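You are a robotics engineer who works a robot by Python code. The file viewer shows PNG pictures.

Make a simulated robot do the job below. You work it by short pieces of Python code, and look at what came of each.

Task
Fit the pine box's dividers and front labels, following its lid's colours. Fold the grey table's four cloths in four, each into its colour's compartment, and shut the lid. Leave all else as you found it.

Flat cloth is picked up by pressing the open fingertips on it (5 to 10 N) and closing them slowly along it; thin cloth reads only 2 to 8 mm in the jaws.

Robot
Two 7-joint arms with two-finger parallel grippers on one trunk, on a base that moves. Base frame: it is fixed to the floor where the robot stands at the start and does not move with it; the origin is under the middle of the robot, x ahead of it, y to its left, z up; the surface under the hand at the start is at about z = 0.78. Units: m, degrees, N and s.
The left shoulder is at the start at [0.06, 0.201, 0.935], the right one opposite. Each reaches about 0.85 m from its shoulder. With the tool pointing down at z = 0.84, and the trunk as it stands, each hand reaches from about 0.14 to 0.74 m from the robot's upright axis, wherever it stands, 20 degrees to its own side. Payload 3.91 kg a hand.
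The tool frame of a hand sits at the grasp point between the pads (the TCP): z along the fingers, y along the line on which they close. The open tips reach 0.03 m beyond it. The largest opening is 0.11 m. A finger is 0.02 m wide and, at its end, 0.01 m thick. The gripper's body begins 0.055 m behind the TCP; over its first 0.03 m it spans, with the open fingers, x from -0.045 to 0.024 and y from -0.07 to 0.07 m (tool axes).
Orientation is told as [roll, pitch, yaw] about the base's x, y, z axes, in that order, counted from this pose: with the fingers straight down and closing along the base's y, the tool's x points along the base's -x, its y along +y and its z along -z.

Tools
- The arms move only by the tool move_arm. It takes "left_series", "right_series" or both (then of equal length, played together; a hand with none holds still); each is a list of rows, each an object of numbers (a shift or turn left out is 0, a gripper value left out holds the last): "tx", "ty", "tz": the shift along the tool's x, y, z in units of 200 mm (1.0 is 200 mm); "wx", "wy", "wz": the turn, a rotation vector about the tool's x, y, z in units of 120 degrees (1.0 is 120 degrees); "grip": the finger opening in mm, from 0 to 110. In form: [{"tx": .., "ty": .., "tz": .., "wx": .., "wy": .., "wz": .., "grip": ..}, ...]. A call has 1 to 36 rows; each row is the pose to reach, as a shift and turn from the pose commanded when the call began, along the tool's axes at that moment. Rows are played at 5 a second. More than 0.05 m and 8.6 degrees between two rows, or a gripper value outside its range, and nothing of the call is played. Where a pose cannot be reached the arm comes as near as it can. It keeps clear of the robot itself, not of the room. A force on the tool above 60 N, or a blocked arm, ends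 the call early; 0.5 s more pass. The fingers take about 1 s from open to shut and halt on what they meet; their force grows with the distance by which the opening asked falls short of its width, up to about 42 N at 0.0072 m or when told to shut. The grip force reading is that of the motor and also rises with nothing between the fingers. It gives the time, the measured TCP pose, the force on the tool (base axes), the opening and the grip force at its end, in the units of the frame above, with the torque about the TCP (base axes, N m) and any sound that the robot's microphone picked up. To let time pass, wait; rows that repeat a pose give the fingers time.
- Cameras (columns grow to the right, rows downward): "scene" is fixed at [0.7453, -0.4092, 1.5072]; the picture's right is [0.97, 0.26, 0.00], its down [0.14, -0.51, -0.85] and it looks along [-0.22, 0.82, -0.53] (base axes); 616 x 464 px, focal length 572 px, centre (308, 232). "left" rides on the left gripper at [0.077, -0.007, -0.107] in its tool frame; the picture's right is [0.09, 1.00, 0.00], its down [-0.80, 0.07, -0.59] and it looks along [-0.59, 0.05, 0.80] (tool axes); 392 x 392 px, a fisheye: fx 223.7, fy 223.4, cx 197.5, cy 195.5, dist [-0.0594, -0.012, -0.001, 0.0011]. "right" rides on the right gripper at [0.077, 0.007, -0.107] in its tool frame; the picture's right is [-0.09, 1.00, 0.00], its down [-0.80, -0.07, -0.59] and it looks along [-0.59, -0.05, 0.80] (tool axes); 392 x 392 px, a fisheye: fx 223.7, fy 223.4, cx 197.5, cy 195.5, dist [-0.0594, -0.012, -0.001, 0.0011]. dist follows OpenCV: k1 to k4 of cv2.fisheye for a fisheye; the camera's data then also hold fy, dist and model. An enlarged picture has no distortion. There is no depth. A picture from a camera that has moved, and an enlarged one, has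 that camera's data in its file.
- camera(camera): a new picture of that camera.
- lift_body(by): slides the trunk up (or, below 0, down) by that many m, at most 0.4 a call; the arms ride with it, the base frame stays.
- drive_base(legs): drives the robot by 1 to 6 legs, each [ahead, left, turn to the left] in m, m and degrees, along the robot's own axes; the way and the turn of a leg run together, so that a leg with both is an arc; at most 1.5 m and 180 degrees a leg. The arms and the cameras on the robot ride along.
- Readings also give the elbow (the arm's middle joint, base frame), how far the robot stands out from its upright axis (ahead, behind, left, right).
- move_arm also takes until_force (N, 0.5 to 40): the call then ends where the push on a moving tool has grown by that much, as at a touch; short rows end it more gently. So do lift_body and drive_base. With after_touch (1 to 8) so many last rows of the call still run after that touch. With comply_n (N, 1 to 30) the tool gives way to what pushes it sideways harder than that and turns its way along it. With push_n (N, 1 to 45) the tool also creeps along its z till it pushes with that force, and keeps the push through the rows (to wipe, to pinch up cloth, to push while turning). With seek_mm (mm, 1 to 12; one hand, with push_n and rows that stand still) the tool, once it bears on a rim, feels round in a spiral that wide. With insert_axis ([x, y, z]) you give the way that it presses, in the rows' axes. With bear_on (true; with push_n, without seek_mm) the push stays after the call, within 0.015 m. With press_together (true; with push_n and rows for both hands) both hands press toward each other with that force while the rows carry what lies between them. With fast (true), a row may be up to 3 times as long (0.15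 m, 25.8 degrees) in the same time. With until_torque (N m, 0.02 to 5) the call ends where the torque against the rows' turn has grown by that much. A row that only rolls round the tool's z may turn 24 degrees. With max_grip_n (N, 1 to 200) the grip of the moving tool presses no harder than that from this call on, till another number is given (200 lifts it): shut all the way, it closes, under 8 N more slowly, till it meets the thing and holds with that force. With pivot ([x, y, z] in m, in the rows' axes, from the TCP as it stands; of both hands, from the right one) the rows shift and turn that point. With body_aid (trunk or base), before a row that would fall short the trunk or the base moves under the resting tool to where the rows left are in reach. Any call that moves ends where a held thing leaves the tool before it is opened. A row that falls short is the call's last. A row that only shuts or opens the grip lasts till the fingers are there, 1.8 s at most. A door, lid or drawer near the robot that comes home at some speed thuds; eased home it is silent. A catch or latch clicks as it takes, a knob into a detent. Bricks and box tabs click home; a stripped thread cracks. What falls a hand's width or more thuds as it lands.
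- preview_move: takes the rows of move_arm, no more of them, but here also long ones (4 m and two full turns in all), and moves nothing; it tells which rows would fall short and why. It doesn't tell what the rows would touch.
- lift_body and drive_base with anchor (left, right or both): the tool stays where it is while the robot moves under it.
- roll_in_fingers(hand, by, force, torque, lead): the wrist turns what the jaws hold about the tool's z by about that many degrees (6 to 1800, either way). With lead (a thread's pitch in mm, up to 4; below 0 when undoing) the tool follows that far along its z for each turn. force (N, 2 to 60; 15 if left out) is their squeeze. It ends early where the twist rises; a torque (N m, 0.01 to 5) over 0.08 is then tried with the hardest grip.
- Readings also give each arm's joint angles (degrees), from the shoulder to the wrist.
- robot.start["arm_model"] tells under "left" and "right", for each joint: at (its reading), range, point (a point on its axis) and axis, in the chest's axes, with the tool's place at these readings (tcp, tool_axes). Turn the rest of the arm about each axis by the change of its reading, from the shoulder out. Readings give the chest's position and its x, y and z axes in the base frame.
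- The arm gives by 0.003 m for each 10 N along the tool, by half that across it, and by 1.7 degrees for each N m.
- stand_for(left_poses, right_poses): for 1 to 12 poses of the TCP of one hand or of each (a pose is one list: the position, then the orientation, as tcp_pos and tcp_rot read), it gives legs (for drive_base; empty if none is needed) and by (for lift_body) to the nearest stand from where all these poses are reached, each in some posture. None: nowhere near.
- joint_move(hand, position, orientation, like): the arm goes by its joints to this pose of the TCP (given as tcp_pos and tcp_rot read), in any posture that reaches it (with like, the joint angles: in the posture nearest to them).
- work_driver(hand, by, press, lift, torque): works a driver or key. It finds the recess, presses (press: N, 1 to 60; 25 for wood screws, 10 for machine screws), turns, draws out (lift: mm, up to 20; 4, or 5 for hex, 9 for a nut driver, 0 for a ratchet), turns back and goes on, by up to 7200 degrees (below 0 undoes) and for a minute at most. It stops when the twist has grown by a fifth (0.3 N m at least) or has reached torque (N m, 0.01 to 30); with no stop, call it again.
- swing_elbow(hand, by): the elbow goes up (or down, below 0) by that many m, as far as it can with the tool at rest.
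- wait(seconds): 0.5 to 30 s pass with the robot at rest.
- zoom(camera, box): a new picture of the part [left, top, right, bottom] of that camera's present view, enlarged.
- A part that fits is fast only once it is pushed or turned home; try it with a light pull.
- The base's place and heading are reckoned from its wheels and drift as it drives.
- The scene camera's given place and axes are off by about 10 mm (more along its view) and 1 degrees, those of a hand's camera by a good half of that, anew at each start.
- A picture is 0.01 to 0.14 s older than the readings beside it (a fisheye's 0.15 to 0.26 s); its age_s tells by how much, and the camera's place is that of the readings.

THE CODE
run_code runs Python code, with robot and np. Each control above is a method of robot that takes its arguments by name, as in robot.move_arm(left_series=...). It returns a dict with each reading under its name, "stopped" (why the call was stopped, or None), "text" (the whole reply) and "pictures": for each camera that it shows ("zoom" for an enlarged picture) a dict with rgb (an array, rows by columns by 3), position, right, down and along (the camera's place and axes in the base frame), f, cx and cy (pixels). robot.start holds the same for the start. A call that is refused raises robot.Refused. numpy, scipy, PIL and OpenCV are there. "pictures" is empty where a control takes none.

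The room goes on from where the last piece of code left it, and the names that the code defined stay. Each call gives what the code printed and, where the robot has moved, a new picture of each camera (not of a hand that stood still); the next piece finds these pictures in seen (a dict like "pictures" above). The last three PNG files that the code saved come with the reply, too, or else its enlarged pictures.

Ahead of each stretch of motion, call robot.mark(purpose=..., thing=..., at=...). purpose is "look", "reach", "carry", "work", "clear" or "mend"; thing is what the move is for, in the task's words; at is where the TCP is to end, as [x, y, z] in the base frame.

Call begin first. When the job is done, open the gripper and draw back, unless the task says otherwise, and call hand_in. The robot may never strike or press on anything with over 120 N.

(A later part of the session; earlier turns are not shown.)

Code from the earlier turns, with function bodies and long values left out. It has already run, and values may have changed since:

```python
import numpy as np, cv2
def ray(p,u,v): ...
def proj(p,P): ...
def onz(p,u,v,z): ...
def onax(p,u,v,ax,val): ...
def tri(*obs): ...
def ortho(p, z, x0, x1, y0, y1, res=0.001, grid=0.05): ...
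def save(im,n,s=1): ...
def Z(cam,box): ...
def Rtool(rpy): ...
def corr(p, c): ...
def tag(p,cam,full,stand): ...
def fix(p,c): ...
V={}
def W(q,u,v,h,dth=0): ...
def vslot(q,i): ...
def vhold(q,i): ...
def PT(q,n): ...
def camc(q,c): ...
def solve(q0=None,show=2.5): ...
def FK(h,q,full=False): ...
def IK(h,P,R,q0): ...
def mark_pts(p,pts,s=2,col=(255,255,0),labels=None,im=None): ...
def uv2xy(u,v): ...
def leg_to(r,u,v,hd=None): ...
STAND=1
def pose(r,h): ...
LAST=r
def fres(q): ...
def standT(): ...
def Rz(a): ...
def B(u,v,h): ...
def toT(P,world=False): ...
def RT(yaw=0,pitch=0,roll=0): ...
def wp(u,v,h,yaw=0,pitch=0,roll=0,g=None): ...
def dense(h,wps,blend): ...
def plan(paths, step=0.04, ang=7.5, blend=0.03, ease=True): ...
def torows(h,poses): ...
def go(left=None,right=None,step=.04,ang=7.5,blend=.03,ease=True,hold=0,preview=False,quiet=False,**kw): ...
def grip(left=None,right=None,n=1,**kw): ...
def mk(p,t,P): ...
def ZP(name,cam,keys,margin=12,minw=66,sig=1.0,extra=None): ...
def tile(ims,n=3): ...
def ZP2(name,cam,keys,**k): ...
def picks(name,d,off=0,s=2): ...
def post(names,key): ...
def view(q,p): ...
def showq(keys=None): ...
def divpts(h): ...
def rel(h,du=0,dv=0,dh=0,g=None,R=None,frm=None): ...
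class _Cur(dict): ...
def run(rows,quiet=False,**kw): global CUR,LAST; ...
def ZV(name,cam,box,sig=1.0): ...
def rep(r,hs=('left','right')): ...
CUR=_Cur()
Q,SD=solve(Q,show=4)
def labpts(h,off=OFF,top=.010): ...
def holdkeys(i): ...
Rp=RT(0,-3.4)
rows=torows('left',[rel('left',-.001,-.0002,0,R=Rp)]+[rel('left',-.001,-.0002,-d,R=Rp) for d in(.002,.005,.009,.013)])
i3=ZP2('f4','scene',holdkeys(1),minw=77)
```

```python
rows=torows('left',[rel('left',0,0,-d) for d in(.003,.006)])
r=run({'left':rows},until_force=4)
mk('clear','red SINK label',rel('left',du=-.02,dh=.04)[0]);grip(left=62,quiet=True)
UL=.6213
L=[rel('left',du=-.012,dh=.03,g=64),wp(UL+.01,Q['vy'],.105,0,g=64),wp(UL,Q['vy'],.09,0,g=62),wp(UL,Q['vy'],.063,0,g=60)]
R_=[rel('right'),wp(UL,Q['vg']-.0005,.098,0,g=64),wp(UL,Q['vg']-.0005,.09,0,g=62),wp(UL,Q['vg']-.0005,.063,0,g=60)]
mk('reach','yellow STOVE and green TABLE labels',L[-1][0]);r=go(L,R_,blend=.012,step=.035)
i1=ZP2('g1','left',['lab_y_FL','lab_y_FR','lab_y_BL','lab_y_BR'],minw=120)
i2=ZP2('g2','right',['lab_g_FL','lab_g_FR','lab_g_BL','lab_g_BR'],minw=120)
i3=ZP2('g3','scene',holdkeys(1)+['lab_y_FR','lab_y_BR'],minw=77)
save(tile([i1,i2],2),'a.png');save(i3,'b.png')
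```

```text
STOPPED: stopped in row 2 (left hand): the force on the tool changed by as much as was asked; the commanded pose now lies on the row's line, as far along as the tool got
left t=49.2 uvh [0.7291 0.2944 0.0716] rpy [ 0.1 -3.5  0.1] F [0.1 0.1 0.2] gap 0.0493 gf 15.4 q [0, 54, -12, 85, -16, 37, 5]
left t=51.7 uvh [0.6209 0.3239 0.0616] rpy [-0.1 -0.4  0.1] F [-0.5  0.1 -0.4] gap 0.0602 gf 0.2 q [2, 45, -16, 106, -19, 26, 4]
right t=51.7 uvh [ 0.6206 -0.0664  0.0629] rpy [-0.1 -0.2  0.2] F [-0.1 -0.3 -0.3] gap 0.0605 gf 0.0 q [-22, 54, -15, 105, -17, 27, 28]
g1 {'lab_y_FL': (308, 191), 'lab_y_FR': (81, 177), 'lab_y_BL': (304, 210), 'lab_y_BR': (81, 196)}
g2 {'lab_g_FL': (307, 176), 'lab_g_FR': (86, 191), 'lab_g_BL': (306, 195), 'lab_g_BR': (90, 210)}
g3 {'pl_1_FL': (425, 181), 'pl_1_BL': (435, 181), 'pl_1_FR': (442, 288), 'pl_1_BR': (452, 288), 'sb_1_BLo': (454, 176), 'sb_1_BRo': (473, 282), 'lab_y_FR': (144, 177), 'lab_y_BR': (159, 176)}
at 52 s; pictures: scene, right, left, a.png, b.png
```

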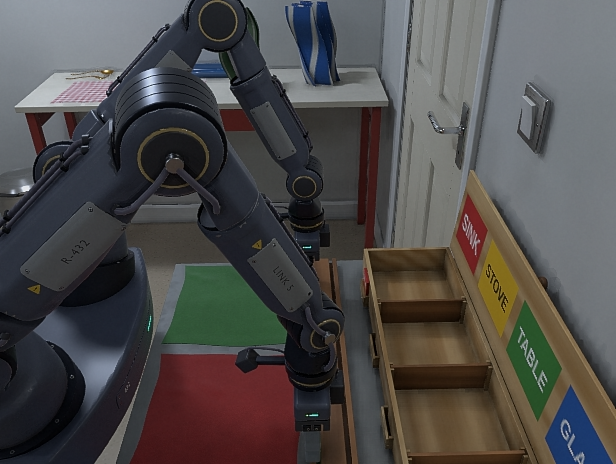

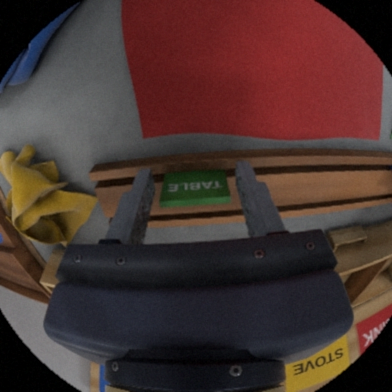

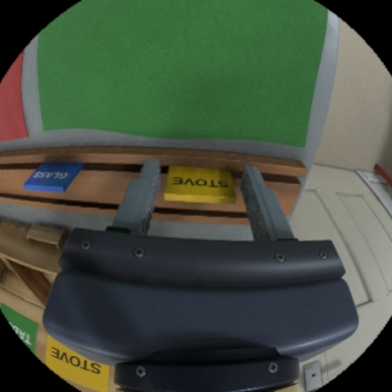

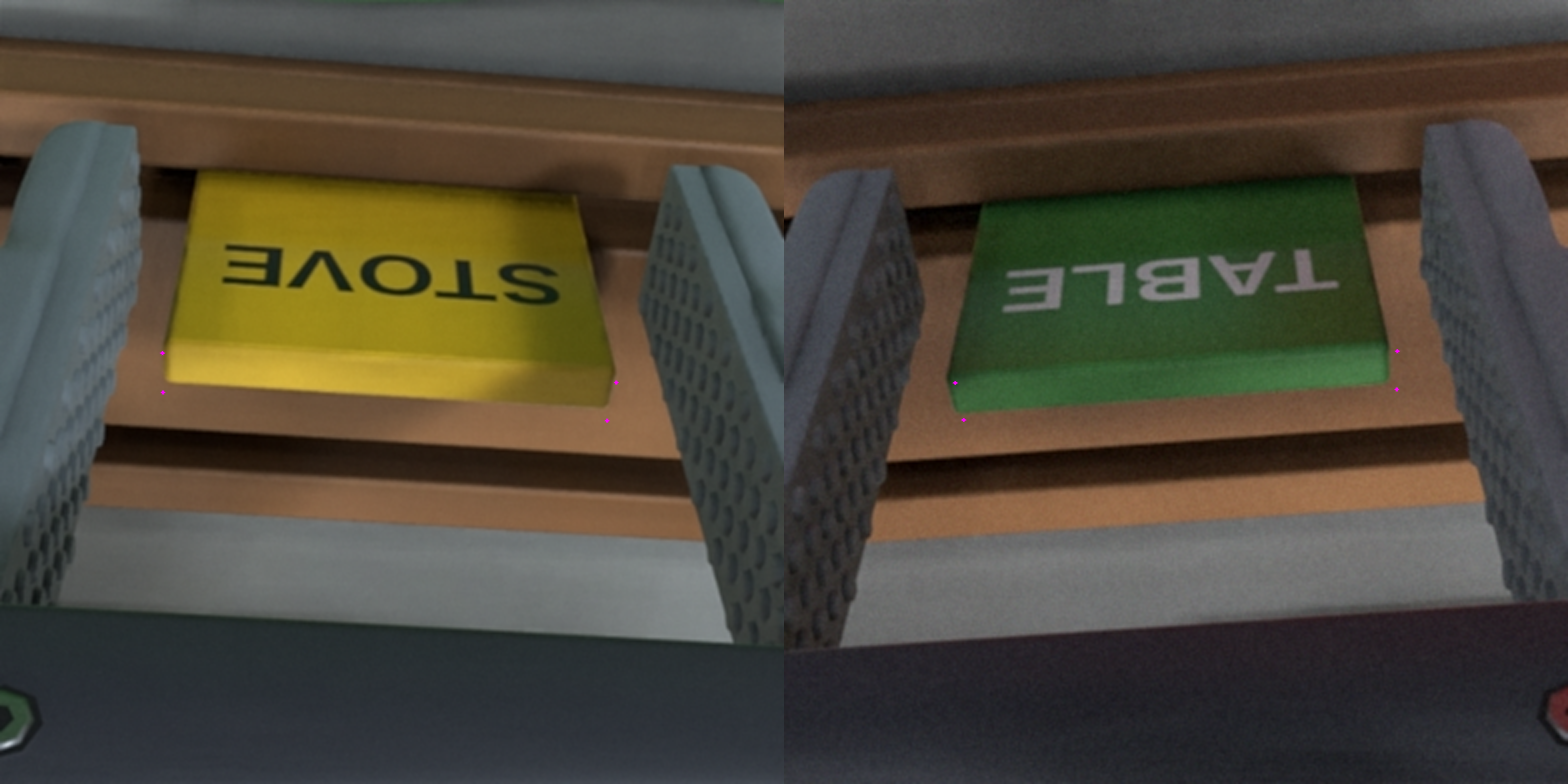

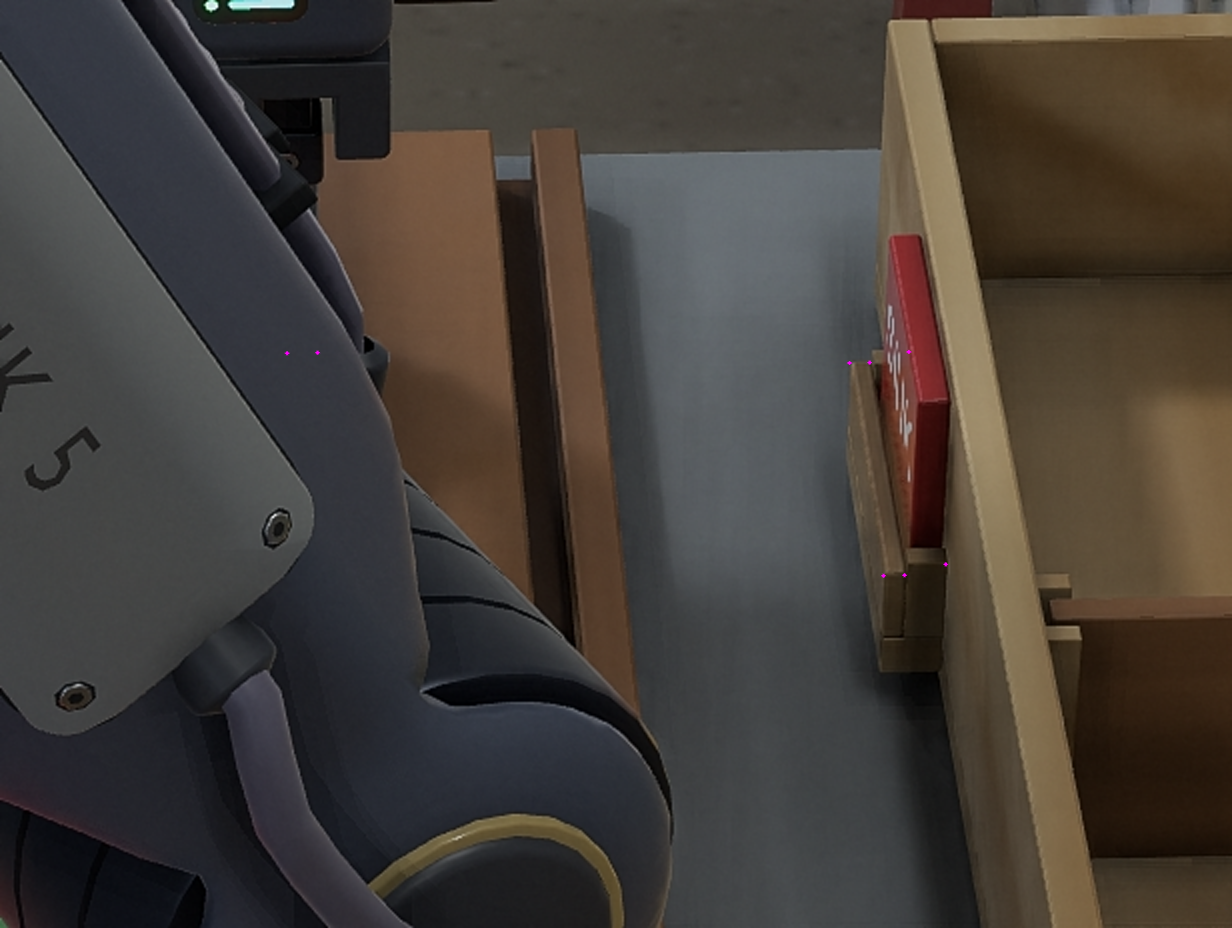

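```python
r=grip(0,0,max_grip_n=16)
L=[rel('left',dh=.03),wp(.685,.30,.112,0),wp(.705,vhold(Q,2)+.02,.10,0,-1),wp(.7283,vhold(Q,2)+.0003,.0915,0,-1.5)]
mk('carry','yellow STOVE label',L[-1][0]);r=go(L,blend=.015)
i1=ZP2('f1','left',holdkeys(2)+labpts('left',.0083,.009),minw=100)
i2=ZP2('f2','right',labpts('right',.0083),minw=110)
i3=ZP2('f3','scene',holdkeys(2)+labpts('left',.0083,.009),minw=77)
save(tile([i1,i2],2),'a.png');save(i3[200:900,400:900],'b.png')
```

```text
left t=53.1 uvh [0.6213 0.3233 0.0623] rpy [-0.2 -0.2  0.1] F [-0.2  0.1 -0.3] gap 0.0493 gf 14.8 q [2, 45, -16, 106, -19, 27, 4]
right t=53.1 uvh [ 0.6213 -0.0663  0.0633] rpy [0.  0.  0.2] F [0.3 0.1 1.1] gap 0.0493 gf 13.1 q [-22, 54, -15, 105, -17, 27, 28]
left t=56.0 uvh [0.7283 0.1292 0.0913] rpy [ 0.1 -1.6  0.2] F [-0.1  0.  -0.4] gap 0.0493 gf 14.5 q [-19, 60, -13, 81, -14, 44, 22]
f1 {'pl_2_FL': (325, 120), 'pl_2_BL': (322, 134), 'pl_2_FR': (54, 100), 'pl_2_BR': (55, 115), 'sb_2_BLo': (318, 165), 'sb_2_BRo': (54, 147)}
f2 {}
f3 {'pl_2_FL': (277, 222), 'pl_2_BL': (289, 221), 'pl_2_FR': (301, 370), 'pl_2_BR': (314, 370), 'sb_2_BLo': (313, 215), 'sb_2_BRo': (339, 363)}
at 56 s; pictures: scene, right, left, a.png, b.png
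```

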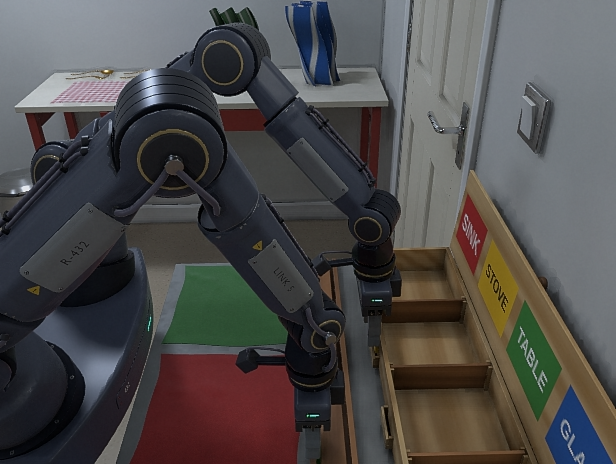

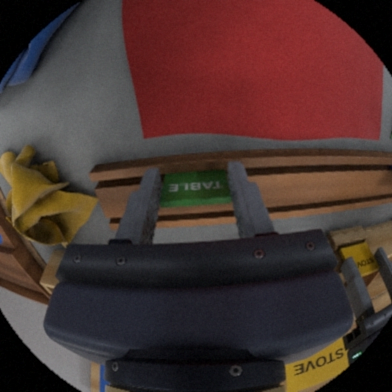

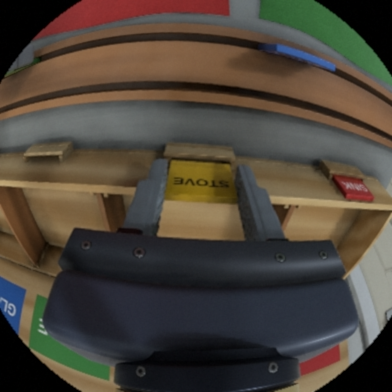

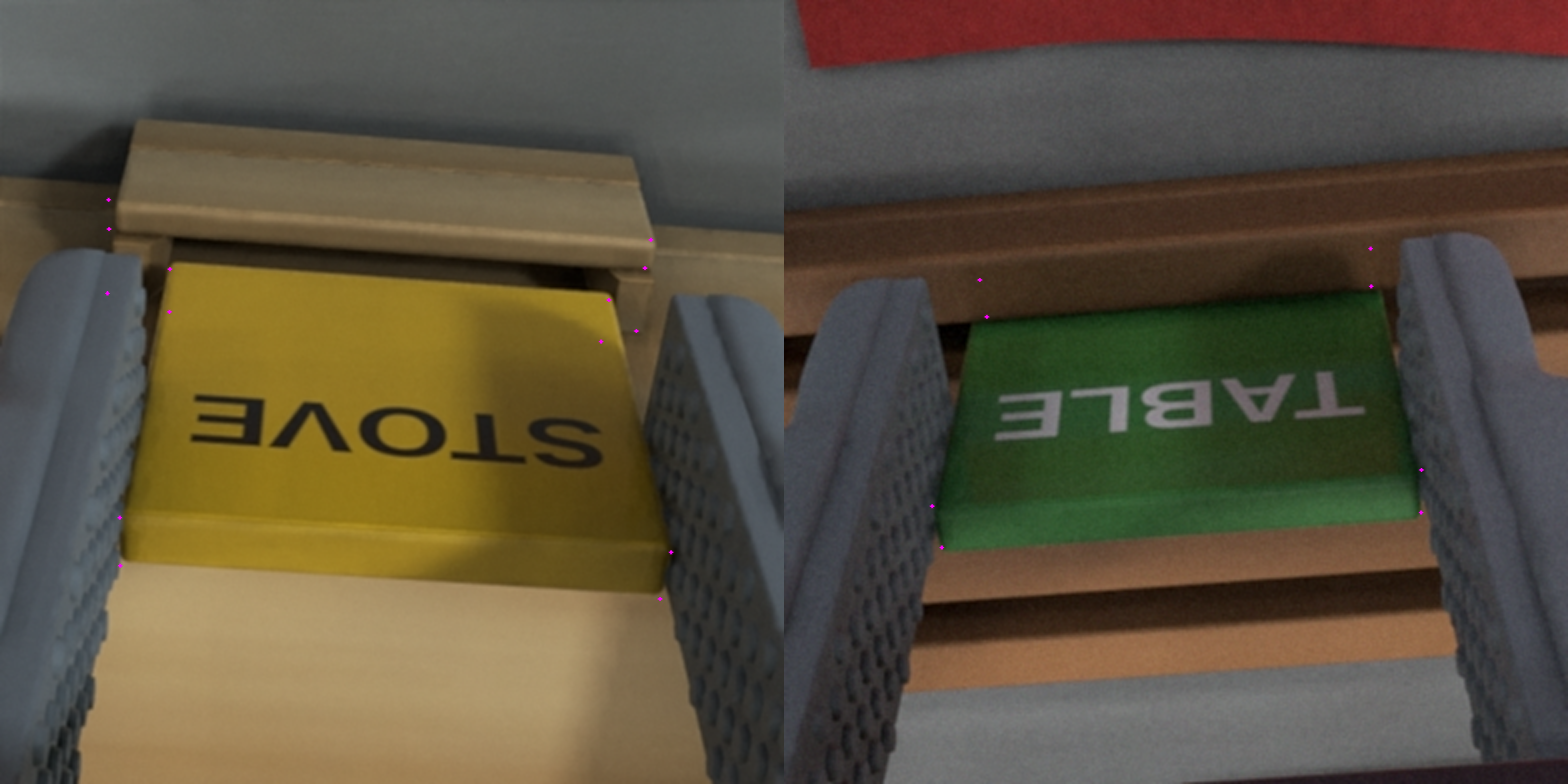

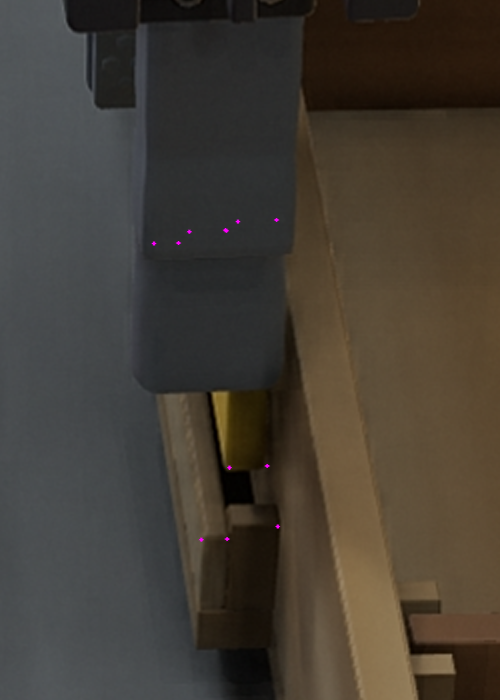

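```python
def slide(h,du,dv,depth=.024):
    rows=torows(h,[rel(h,du,dv,-d) for d in(.001,.004,.008,.013,.018,depth)])
    r=run({h:rows},until_force=6);return toT(pose(r,h)[0])[2]
hz=slide('left',0,-.0008)
if hz<.074:
    mk('clear','yellow STOVE label',B(.58,.36,.16));grip(left=62,quiet=True)
    L=[rel('left',du=-.012,dh=.03,g=64),wp(.68,.19,.14,0,g=64),wp(.62,.30,.16,0,g=60),wp(.58,.36,.16,0,g=50)]
    R_=[rel('right',dh=.03),wp(.66,-.06,.11,0),wp(.705,vhold(Q,3),.10,0,-1),wp(.7283,vhold(Q,3)-.0005,.0925,0,-1.5)]
    mk('carry','green TABLE label',R_[-1][0]);r=go(L,R_,blend=.015)
    i1=ZP2('f1','right',holdkeys(3)+labpts('right',.0083),minw=100)
    i3=ZP2('f3','scene',holdkeys(3)+labpts('right',.0083),minw=77)
    save(tile([i1,i3[144:928,300:1084]],2),'a.png')
```

```text
STOPPED: stopped in row 4 (left hand): the force on the tool changed by as much as was asked; the commanded pose now lies on the row's line, as far along as the tool got
left t=57.4 uvh [0.7282 0.1281 0.086 ] rpy [ 0.1 -1.6  0.2] F [0.2 0.2 0. ] gap 0.0493 gf 14.8 q [-19, 60, -13, 81, -13, 43, 23]
at 57 s; pictures: scene, left
```

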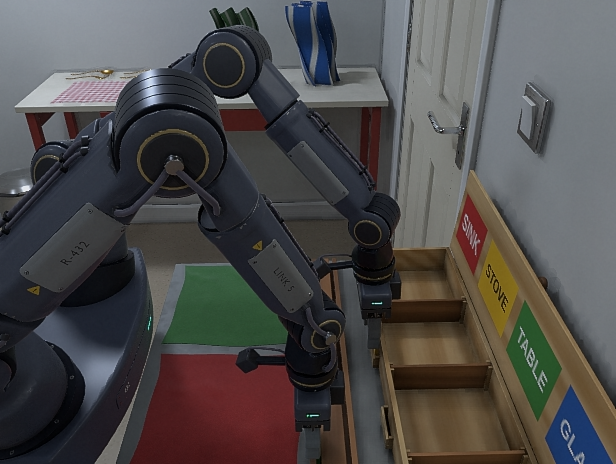

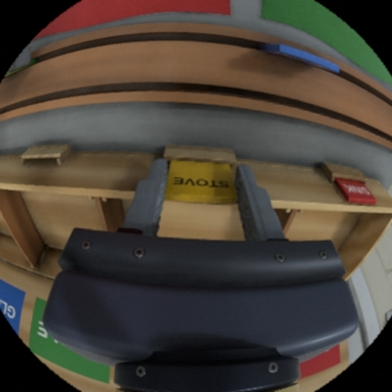

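```python
def mouth(h,i):
    c=0 if h=='left' else -7
    ZV('f6',h,[145+c,130,195+c,180]);ZV('f7',h,[205+c,135,255+c,185])
    i3=ZP2('f3','scene',holdkeys(i),minw=77)
    save(tile([cv2.resize(V[k]['rgb'],None,fx=1.5,fy=1.5,interpolation=cv2.INTER_CUBIC) for k in('f6','f7')]+[i3[250:838,330:918]]),'a.png')
mouth('left',2)
```

```text
f3 {'pl_2_FL': (277, 161), 'pl_2_BL': (289, 161), 'pl_2_FR': (301, 309), 'pl_2_BR': (314, 309), 'sb_2_BLo': (313, 154), 'sb_2_BRo': (339, 302)}
at 57 s; pictures: a.png
```

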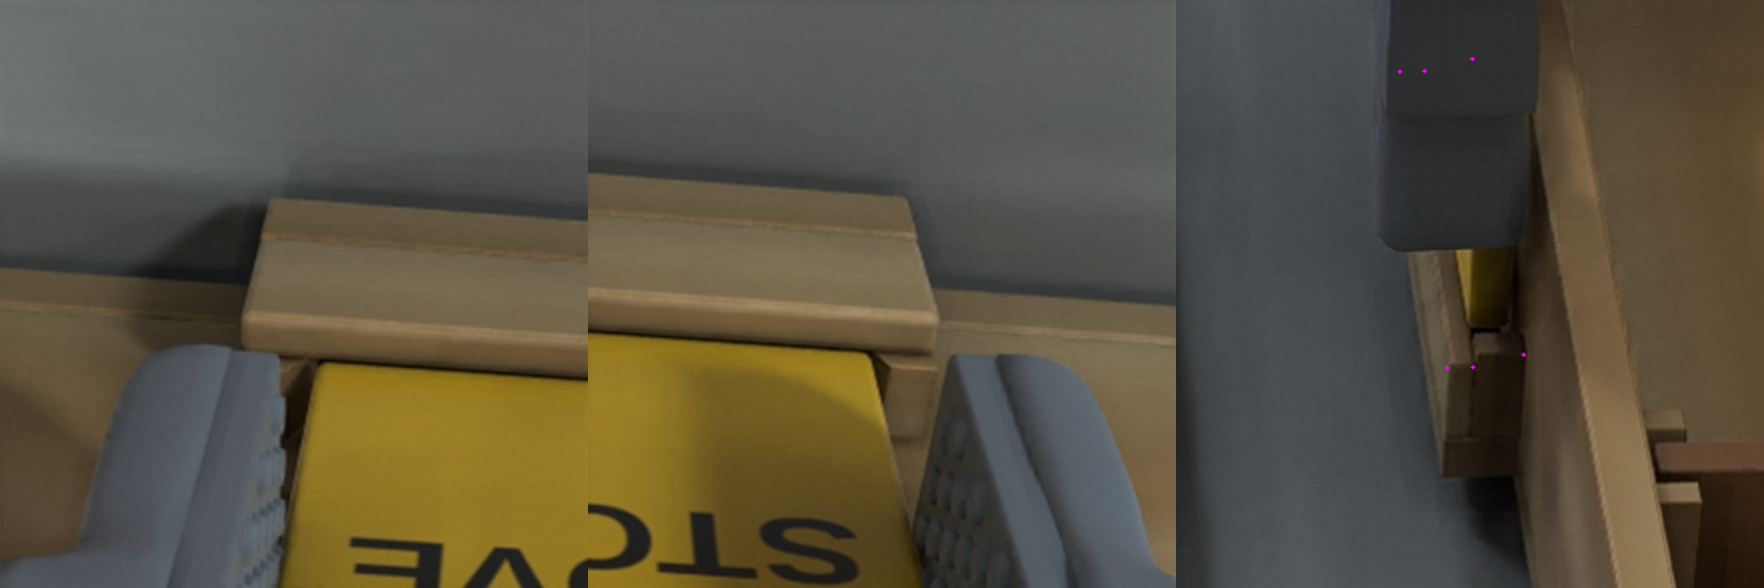

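```python
rows=torows('left',[rel('left',.001,0,.0003)]+[rel('left',.001,0,-d) for d in(.001,.004,.008,.013,.018)])
r=run({'left':rows},until_force=6);hz=toT(pose(r,'left')[0])[2]
if hz<.074:
    mk('clear','yellow STOVE label',B(.58,.36,.16));grip(left=62,quiet=True)
    L=[rel('left',du=-.012,dh=.03,g=64),wp(.68,.19,.14,0,g=64),wp(.62,.30,.16,0,g=60),wp(.58,.36,.16,0,g=50)]
    R_=[rel('right',dh=.03),wp(.66,-.06,.11,0),wp(.705,vhold(Q,3),.10,0,-1),wp(.729,vhold(Q,3)-.0005,.0925,0,-1.5)]
    mk('carry','green TABLE label',R_[-1][0]);r=go(L,R_,blend=.015)
    i1=ZP2('f1','right',holdkeys(3)+labpts('right',.0083),minw=100)
    i3=ZP2('f3','scene',holdkeys(3)+labpts('right',.0083),minw=77)
    save(tile([i1,i3[144:928,300:1084]],2),'a.png')
```

```text
STOPPED: stopped in row 6 (left hand): the force on the tool changed by as much as was asked; the commanded pose now lies on the row's line, as far along as the tool got
left t=59.3 uvh [0.7295 0.1281 0.071 ] rpy [ 0.1 -1.6  0.2] F [-0.3  0.1 -0.1] gap 0.0493 gf 14.8 q [-18, 62, -13, 80, -14, 42, 22]
left t=64.0 uvh [0.5795 0.3604 0.1595] rpy [-0.1 -0.3 -0.3] F [-0.2 -0.2 -0.3] gap 0.0542 gf 0.0 q [1, 25, -18, 113, -19, 38, -4]
right t=64.0 uvh [ 0.7287 -0.037   0.0922] rpy [-0.2 -1.5  0.1] F [-1.4  0.2 -0.2] gap 0.0493 gf 13.3 q [-20, 60, -11, 80, -15, 44, 24]
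f1 {'pl_3_FL': (326, 99), 'pl_3_BL': (326, 114), 'pl_3_FR': (59, 120), 'pl_3_BR': (62, 134), 'sb_3_BLo': (327, 145), 'sb_3_BRo': (66, 165)}
f3 {'pl_3_FL': (269, 198), 'pl_3_BL': (283, 198), 'pl_3_FR': (300, 393), 'pl_3_BR': (315, 393), 'sb_3_BLo': (310, 191), 'sb_3_BRo': (344, 387)}
at 64 s; pictures: scene, right, left, a.png
```

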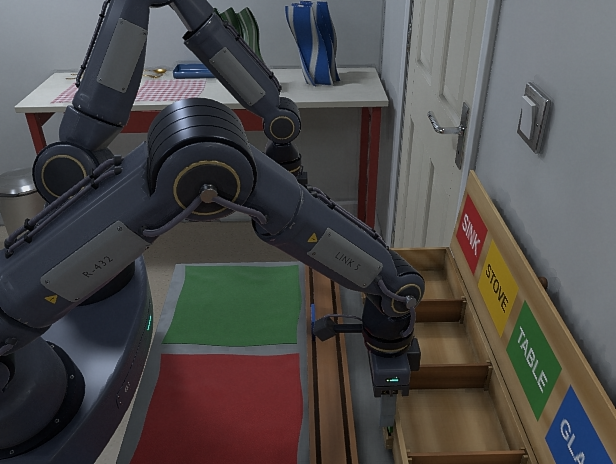

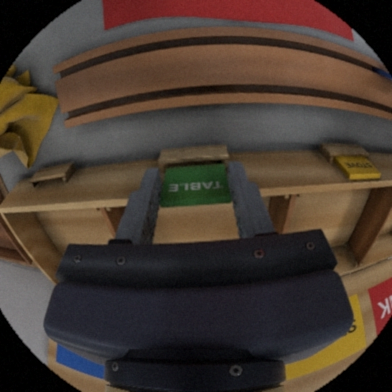

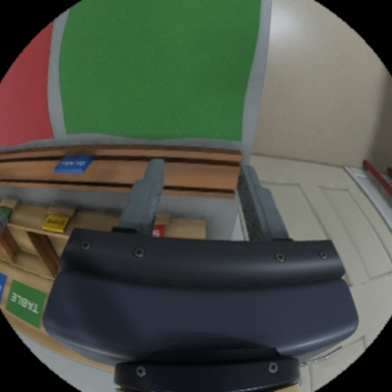

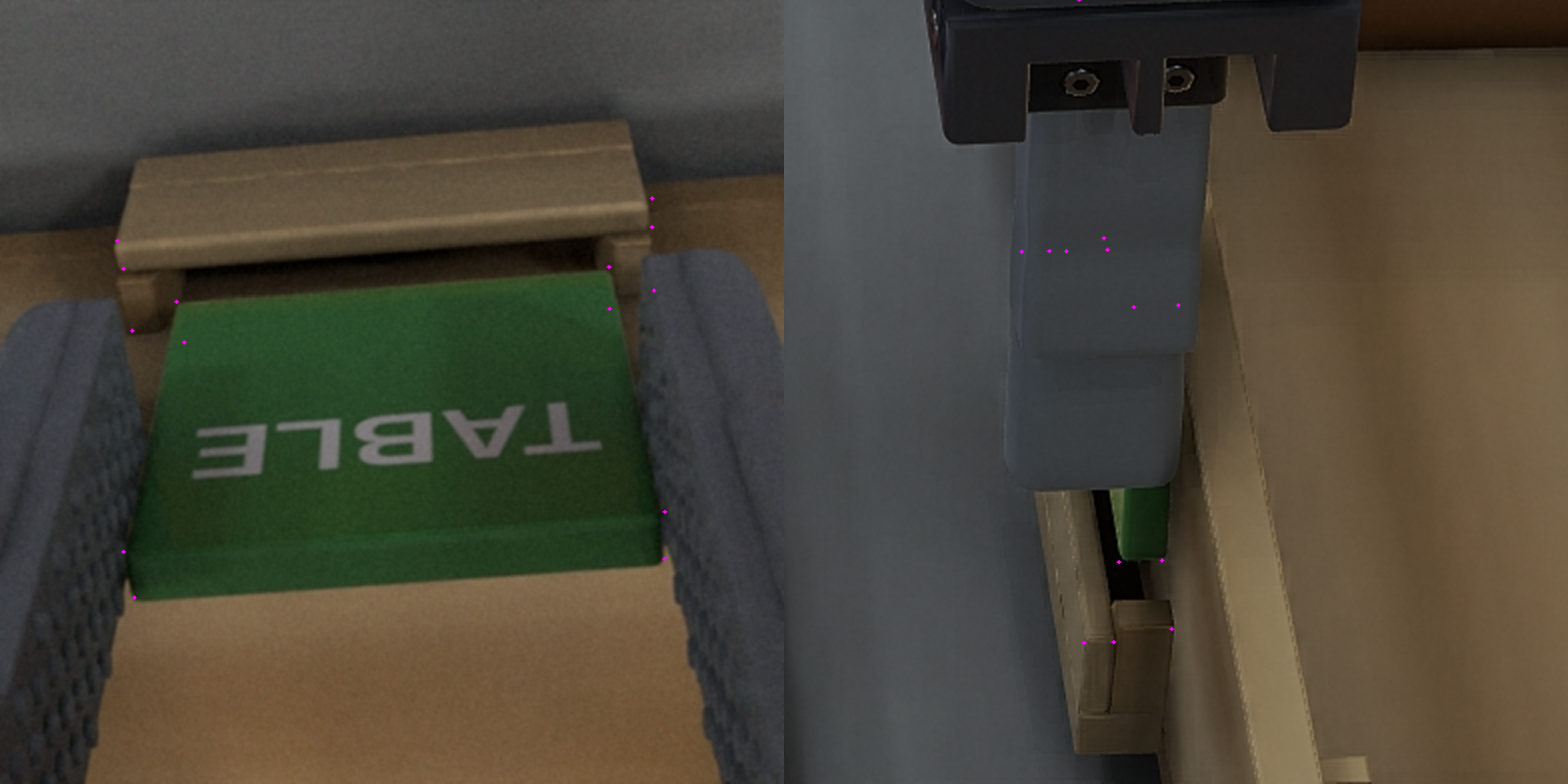

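```python
hz=slide('right',-.0005,-.001)
if hz<.074:
    mk('clear','green TABLE label',B(.70,-.03,.11));grip(right=62,quiet=True)
    R_=[rel('right',du=-.012,dh=.03,g=64),wp(UL+.02,Q['vb']-.03,.11,0,g=64),wp(UL,Q['vb']-.0005,.095,0,g=62),wp(UL,Q['vb']-.0005,.063,0,g=60)]
    go(right=R_,preview=True)
    mk('reach','blue GLASS label',R_[-1][0]);r=go(right=R_,blend=.012)
    save(ZP2('g2','right',['lab_b_FL','lab_b_FR','lab_b_BL','lab_b_BR'],minw=120),'a.png')
else: mouth('right',3)
```

```text
STOPPED: stopped in row 6 (right hand): the force on the tool changed by as much as was asked; the commanded pose now lies on the row's line, as far along as the tool got
right t=66.0 uvh [ 0.7282 -0.0386  0.0722] rpy [-0.2 -1.6  0.1] F [ 0.2  0.1 -0.4] gap 0.0493 gf 13.1 q [-19, 63, -12, 80, -15, 42, 24]
10 rows: every row is in reach
right t=69.7 uvh [0.6209 0.1933 0.0639] rpy [-0.1  0.3 -0. ] F [ 0.1 -0.   0.2] gap 0.0602 gf 0.1 q [-45, 75, -9, 73, -9, 46, 48]
g2 {'lab_b_FL': (306, 176), 'lab_b_FR': (86, 192), 'lab_b_BL': (306, 195), 'lab_b_BR': (90, 211)}
at 70 s; pictures: scene, right, left, a.png
```

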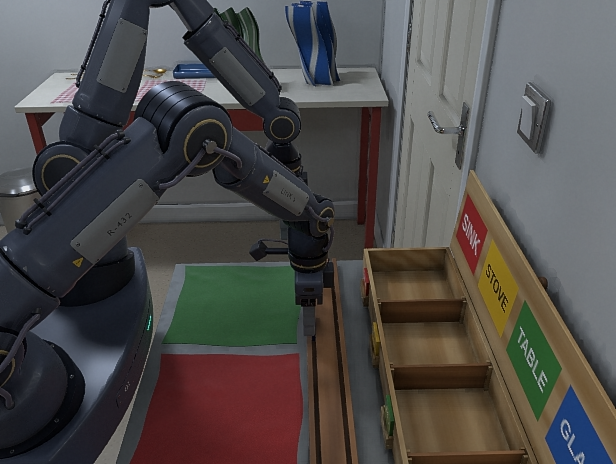

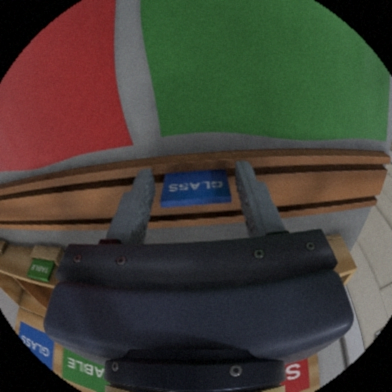

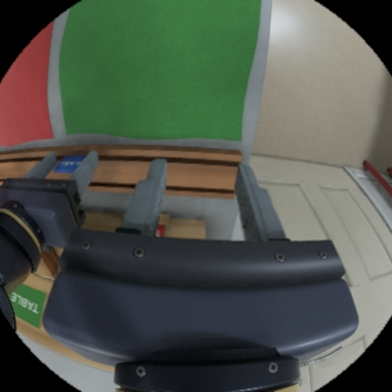

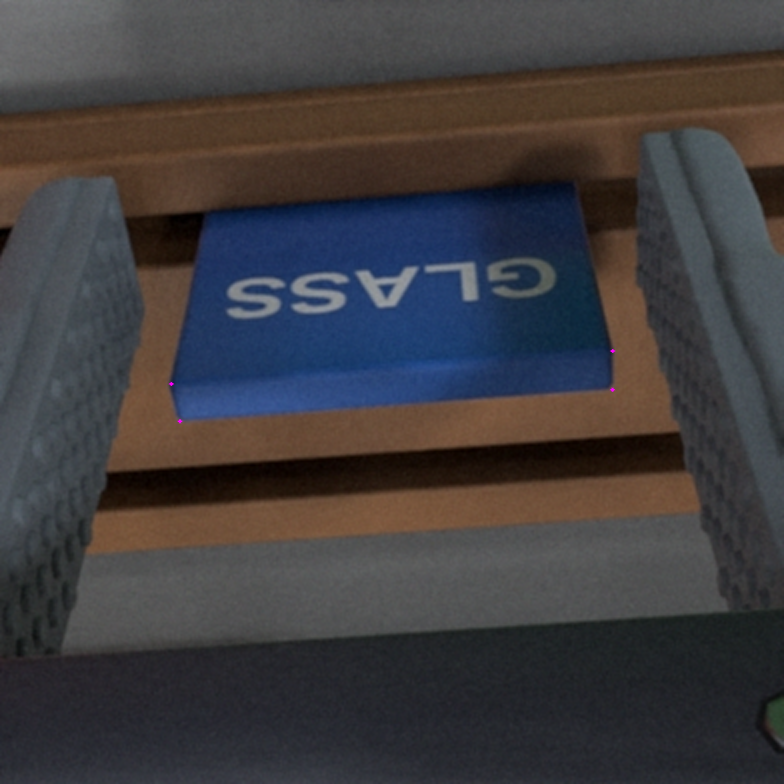

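```python
r=run({'right':torows('right',[rel('right',.0007,0,0,g=0)])},max_grip_n=16)
R_=[rel('right',dh=.03),wp(.67,.15,.115,0),wp(.70,vhold(Q,4)+.03,.115,0,-1),wp(.728,vhold(Q,4)-.0008,.0935,0,-1.5)]
mk('carry','blue GLASS label',R_[-1][0]);r=go(right=R_,blend=.015)
i1=ZP2('f1','right',holdkeys(4)+labpts('right',.0085),minw=100)
save(i1,'a.png')
```

```text
right t=70.9 uvh [0.6212 0.1925 0.0638] rpy [ 0.   0.1 -0. ] F [ 0.  -0.2  0.3] gap 0.0493 gf 15.3 q [-45, 75, -9, 73, -9, 46, 48]
right t=74.7 uvh [ 0.7283 -0.2038  0.0932] rpy [-0.2 -1.4  0.1] F [ 0.1  0.2 -0.3] gap 0.0493 gf 15.0 q [-2, 52, -12, 83, -16, 43, 6]
f1 {'pl_4_FL': (329, 98), 'pl_4_BL': (329, 113), 'pl_4_FR': (63, 119), 'pl_4_BR': (66, 133), 'sb_4_BLo': (330, 144), 'sb_4_BRo': (70, 164)}
at 75 s; pictures: scene, right, a.png
```

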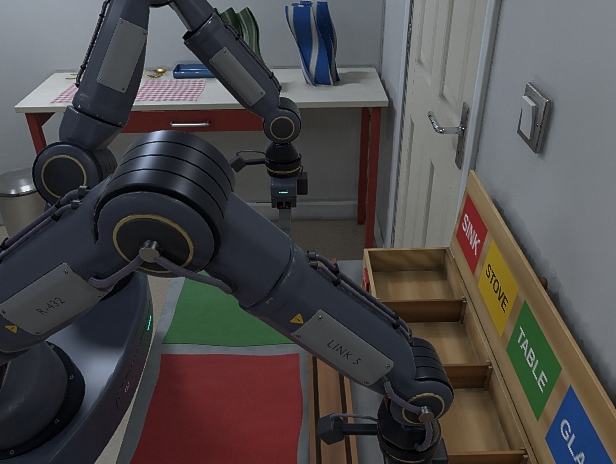

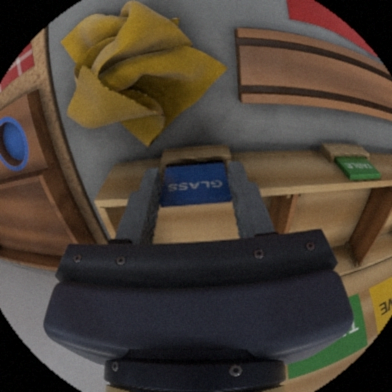

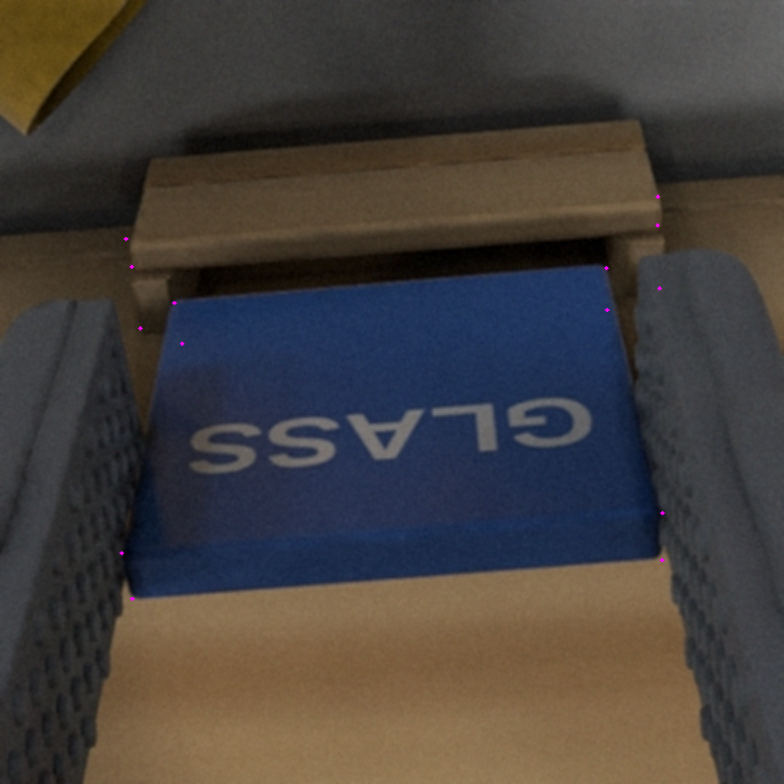

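```python
ZV('y2','right',[55,-5,230,160])
hz=slide('right',.0003,.0012,.025)
if hz>.075: mouth('right',4)
else: save(V['y2']['rgb'],'a.png',2)
```

```text
Traceback (most recent call last):
  File "code44", line 2, in <module>
    ZV('y2','right',[55,-5,230,160])
    ~~^^^^^^^^^^^^^^^^^^^^^^^^^^^^^^
  File "code28", line 13, in ZV
    p=tag(Z(cam,box),cam,CUR[cam],STAND if cam!='scene' else 0);p['sig']=sig;V[name]=p
          ~^^^^^^^^^
  File "code2", line 49, in Z
    def Z(cam,box): return robot.zoom(camera=cam,box=[float(b) for b in box])['pictures']['zoom']
                           ~~~~~~~~~~^^^^^^^^^^^^^^^^^^^^^^^^^^^^^^^^^^^^^^^^
Refused: -5.0 is not a number from 0 to 392
at 75 s; pictures: none, as the robot has not moved
```

```python
ZV('y2','right',[55,0,230,160])
hz=slide('right',.0003,.0012,.025)
if hz>.075: mouth('right',4)
else: save(V['y2']['rgb'],'a.png',2)
```

```text
STOPPED: stopped in row 6 (right hand): the force on the tool changed by as much as was asked; the commanded pose now lies on the row's line, as far along as the tool got
right t=76.7 uvh [ 0.7289 -0.2035  0.0724] rpy [-0.1 -1.3 -0. ] F [ 0.2 -1.2  0.4] gap 0.0493 gf 15.5 q [-1, 55, -12, 83, -15, 41, 6]
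at 77 s; pictures: scene, right, a.png
```

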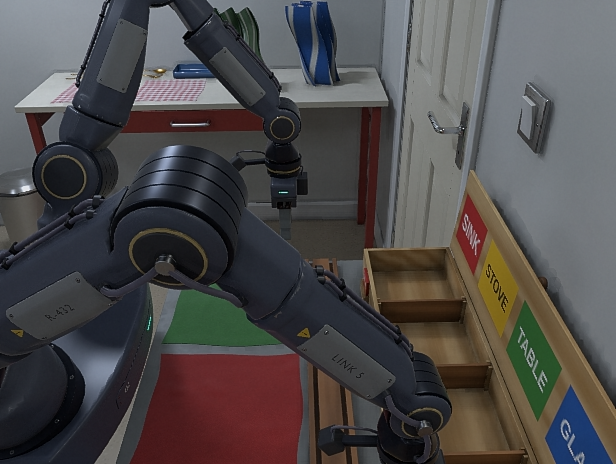

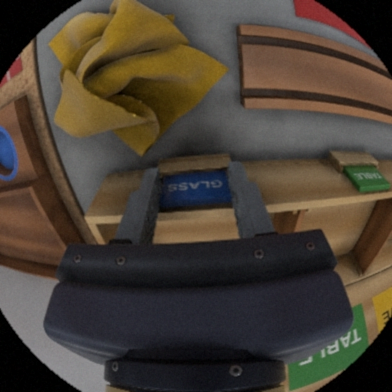

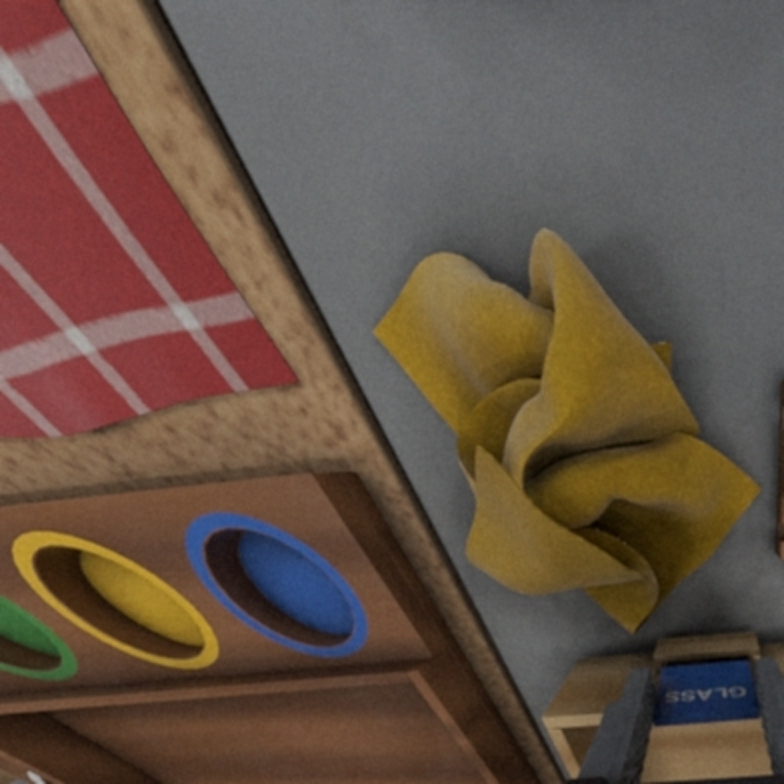

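```python
mk('clear','blue GLASS label',B(.70,-.2,.12));grip(right=62,quiet=True)
R_=[rel('right',du=-.012,dh=.035,g=64),wp(.66,-.19,.15,20,g=55),wp(.50,-.085,.14,90,g=40)]
L=[rel('left'),wp(.57,.32,.16,-20,g=48),wp(.50,.132,.14,-90,g=40)]
go(L,R_,preview=True)
mk('reach','red cloth',B(.37,.132,.14));r=go(L,R_,blend=.02)
for h in('left','right'): CUR[h]
V['k_l']=tag(CUR['left'],'left',CUR['left'],STAND);V['k_r']=tag(CUR['right'],'right',CUR['right'],STAND)
```

```text
15 rows: every row is in reach
left t=81.3 uvh [0.5001 0.1318 0.1399] rpy [ -0.1   0.1 -90.2] F [ 2.9  1.5 -0.9] gap 0.0406 gf 0.0 q [-20, 34, 3, 128, -40, 32, -30]
right t=81.3 uvh [ 0.4999 -0.0866  0.1389] rpy [-0.4 -0.3 90. ] F [0.3 0.2 0.8] gap 0.0406 gf 0.1 q [-14, 31, 2, 131, -43, 30, -34]
at 81 s; pictures: scene, right, left
```

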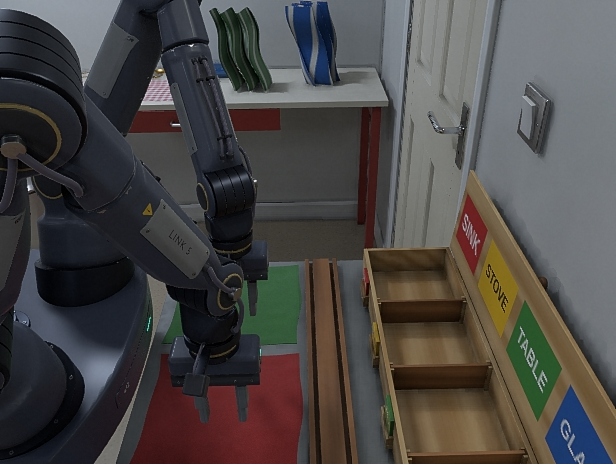

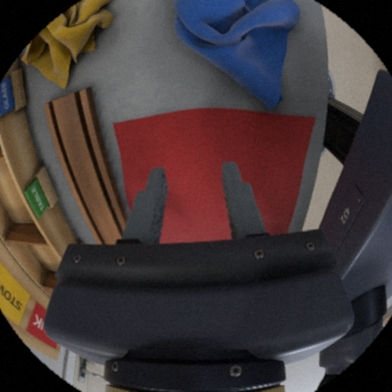

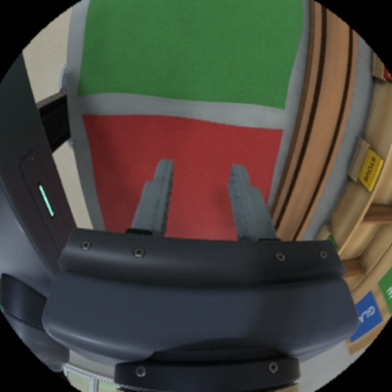

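```python
def Wv(u,v,h):
    u,v,h=np.broadcast_arrays(u,v,h);c,s=np.cos(Q['th']),np.sin(Q['th'])
    return np.stack([c*u-s*v,s*u+c*v,Q['zt']+h],-1)
def orthoT(p,h,u0,u1,v0,v1,res=.001,grid=.05,raw=False):
    p=view(Q,p);U,Vv=np.meshgrid(np.arange(u1,u0,-res),np.arange(v1,v0,-res),indexing='ij')
    P=Wv(U,Vv,h);uv=proj(p,P).astype(np.float32)
    if p.get('model')!='fisheye': uv[((P-p['position'])@p['along'])<=0]=-10
    im=cv2.remap(p['rgb'],uv[...,0]-.5,uv[...,1]-.5,cv2.INTER_CUBIC)
    if grid:
        ov=im.copy()
        for g in np.arange(np.ceil(u0/grid)*grid,u1,grid): r=int(round((u1-g)/res));cv2.line(ov,(0,r),(im.shape[1],r),(255,255,255),1)
        for g in np.arange(np.ceil(v0/grid)*grid,v1,grid): c=int(round((v1-g)/res));cv2.line(ov,(c,0),(c,im.shape[0]),(255,255,255),1)
        im=cv2.addWeighted(ov,.22,im,.78,0)
        for g in np.arange(np.ceil(u0/grid)*grid,u1,grid): cv2.putText(im,'%.2f'%g,(2,int(round((u1-g)/res))-2),0,.4,(0,255,255),1)
        for g in np.arange(np.ceil(v0/grid)*grid,v1,grid): cv2.putText(im,'%.2f'%g,(int(round((v1-g)/res))+2,12),0,.4,(0,255,255),1)
    return im
def pic(cam):
    p=tag(CUR[cam],cam,CUR[cam],STAND if cam!='scene' else 0)
    if cam!='scene': p['tcp']=pose(LAST,cam)
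    return p
def T_on(p,x,y,h=0.001): return toT(onz(view(Q,p),x,y,Q['zt']+h),True)
def triT(*obs):
    X,e=tri(*[(view(Q,p),x,y) for p,x,y in obs]);return toT(X,True).round(4),e
ZV('u2','right',[165,0,305,115])
save(tile([orthoT(V['k_l'],.001,.3,.72,-.15,.45),orthoT(V['k_r'],.001,.3,.72,-.35,.25)],2),'a.png')
def drive(u,v,hd=None,**kw):
    global LAST,CUR,STAND
    R,t=standT();P=B(u,v,0);x,y,h=LAST['robot x, y, heading']
    hd=np.degrees(Q['th']-Q.get('b%dt'%STAND,0))+(hd or 0)
    d=P[:2]-[x,y];dt=np.radians(hd-h)
    if abs(hd-h)<.6: dt=0
    a=-(np.radians(h)+dt/2);d=Rz(a)[:2,:2]@d/np.sinc(dt/2/np.pi)
    r=robot.drive_base(legs=[[float(d[0]),float(d[1]),float(np.degrees(dt))]],**kw);LAST=r;CUR=_Cur()
    old=STAND;STAND+=1
    for k,s in(('x',.003),('y',.003),('t',.004)):
        Q['b%d%s'%(STAND,k)]=Q.get('b%d%s'%(old,k),0.)
    rep(r);print('base',toT(np.r_[r['robot x, y, heading'][:2],0])[:2].round(3),r['robot x, y, heading'][2]);return r
print(toT(np.r_[LAST['robot x, y, heading'][:2],0]))
r=drive(.05,.041)
save(tile([orthoT(pic('left'),.001,.3,.72,-.15,.45),orthoT(pic('right'),.001,.3,.72,-.35,.25)],2),'b.png')
```

```text
[ 0.18322485  0.040862   -0.77795678]
left t=82.4 uvh [0.3658 0.1319 0.141 ] rpy [  0.1   0.1 -90.2] F [ 2.   1.1 -0.6] gap 0.0406 gf 0.2 q [-20, 34, 3, 128, -40, 32, -30]
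right t=82.4 uvh [ 0.3649 -0.0867  0.1399] rpy [-0.6 -0.3 89.9] F [-0.4  0.1  1.5] gap 0.0406 gf 0.0 q [-14, 31, 2, 131, -43, 30, -34]
base [0.047 0.042] 15.9
at 82 s; pictures: scene, right, left, a.png, b.png
```

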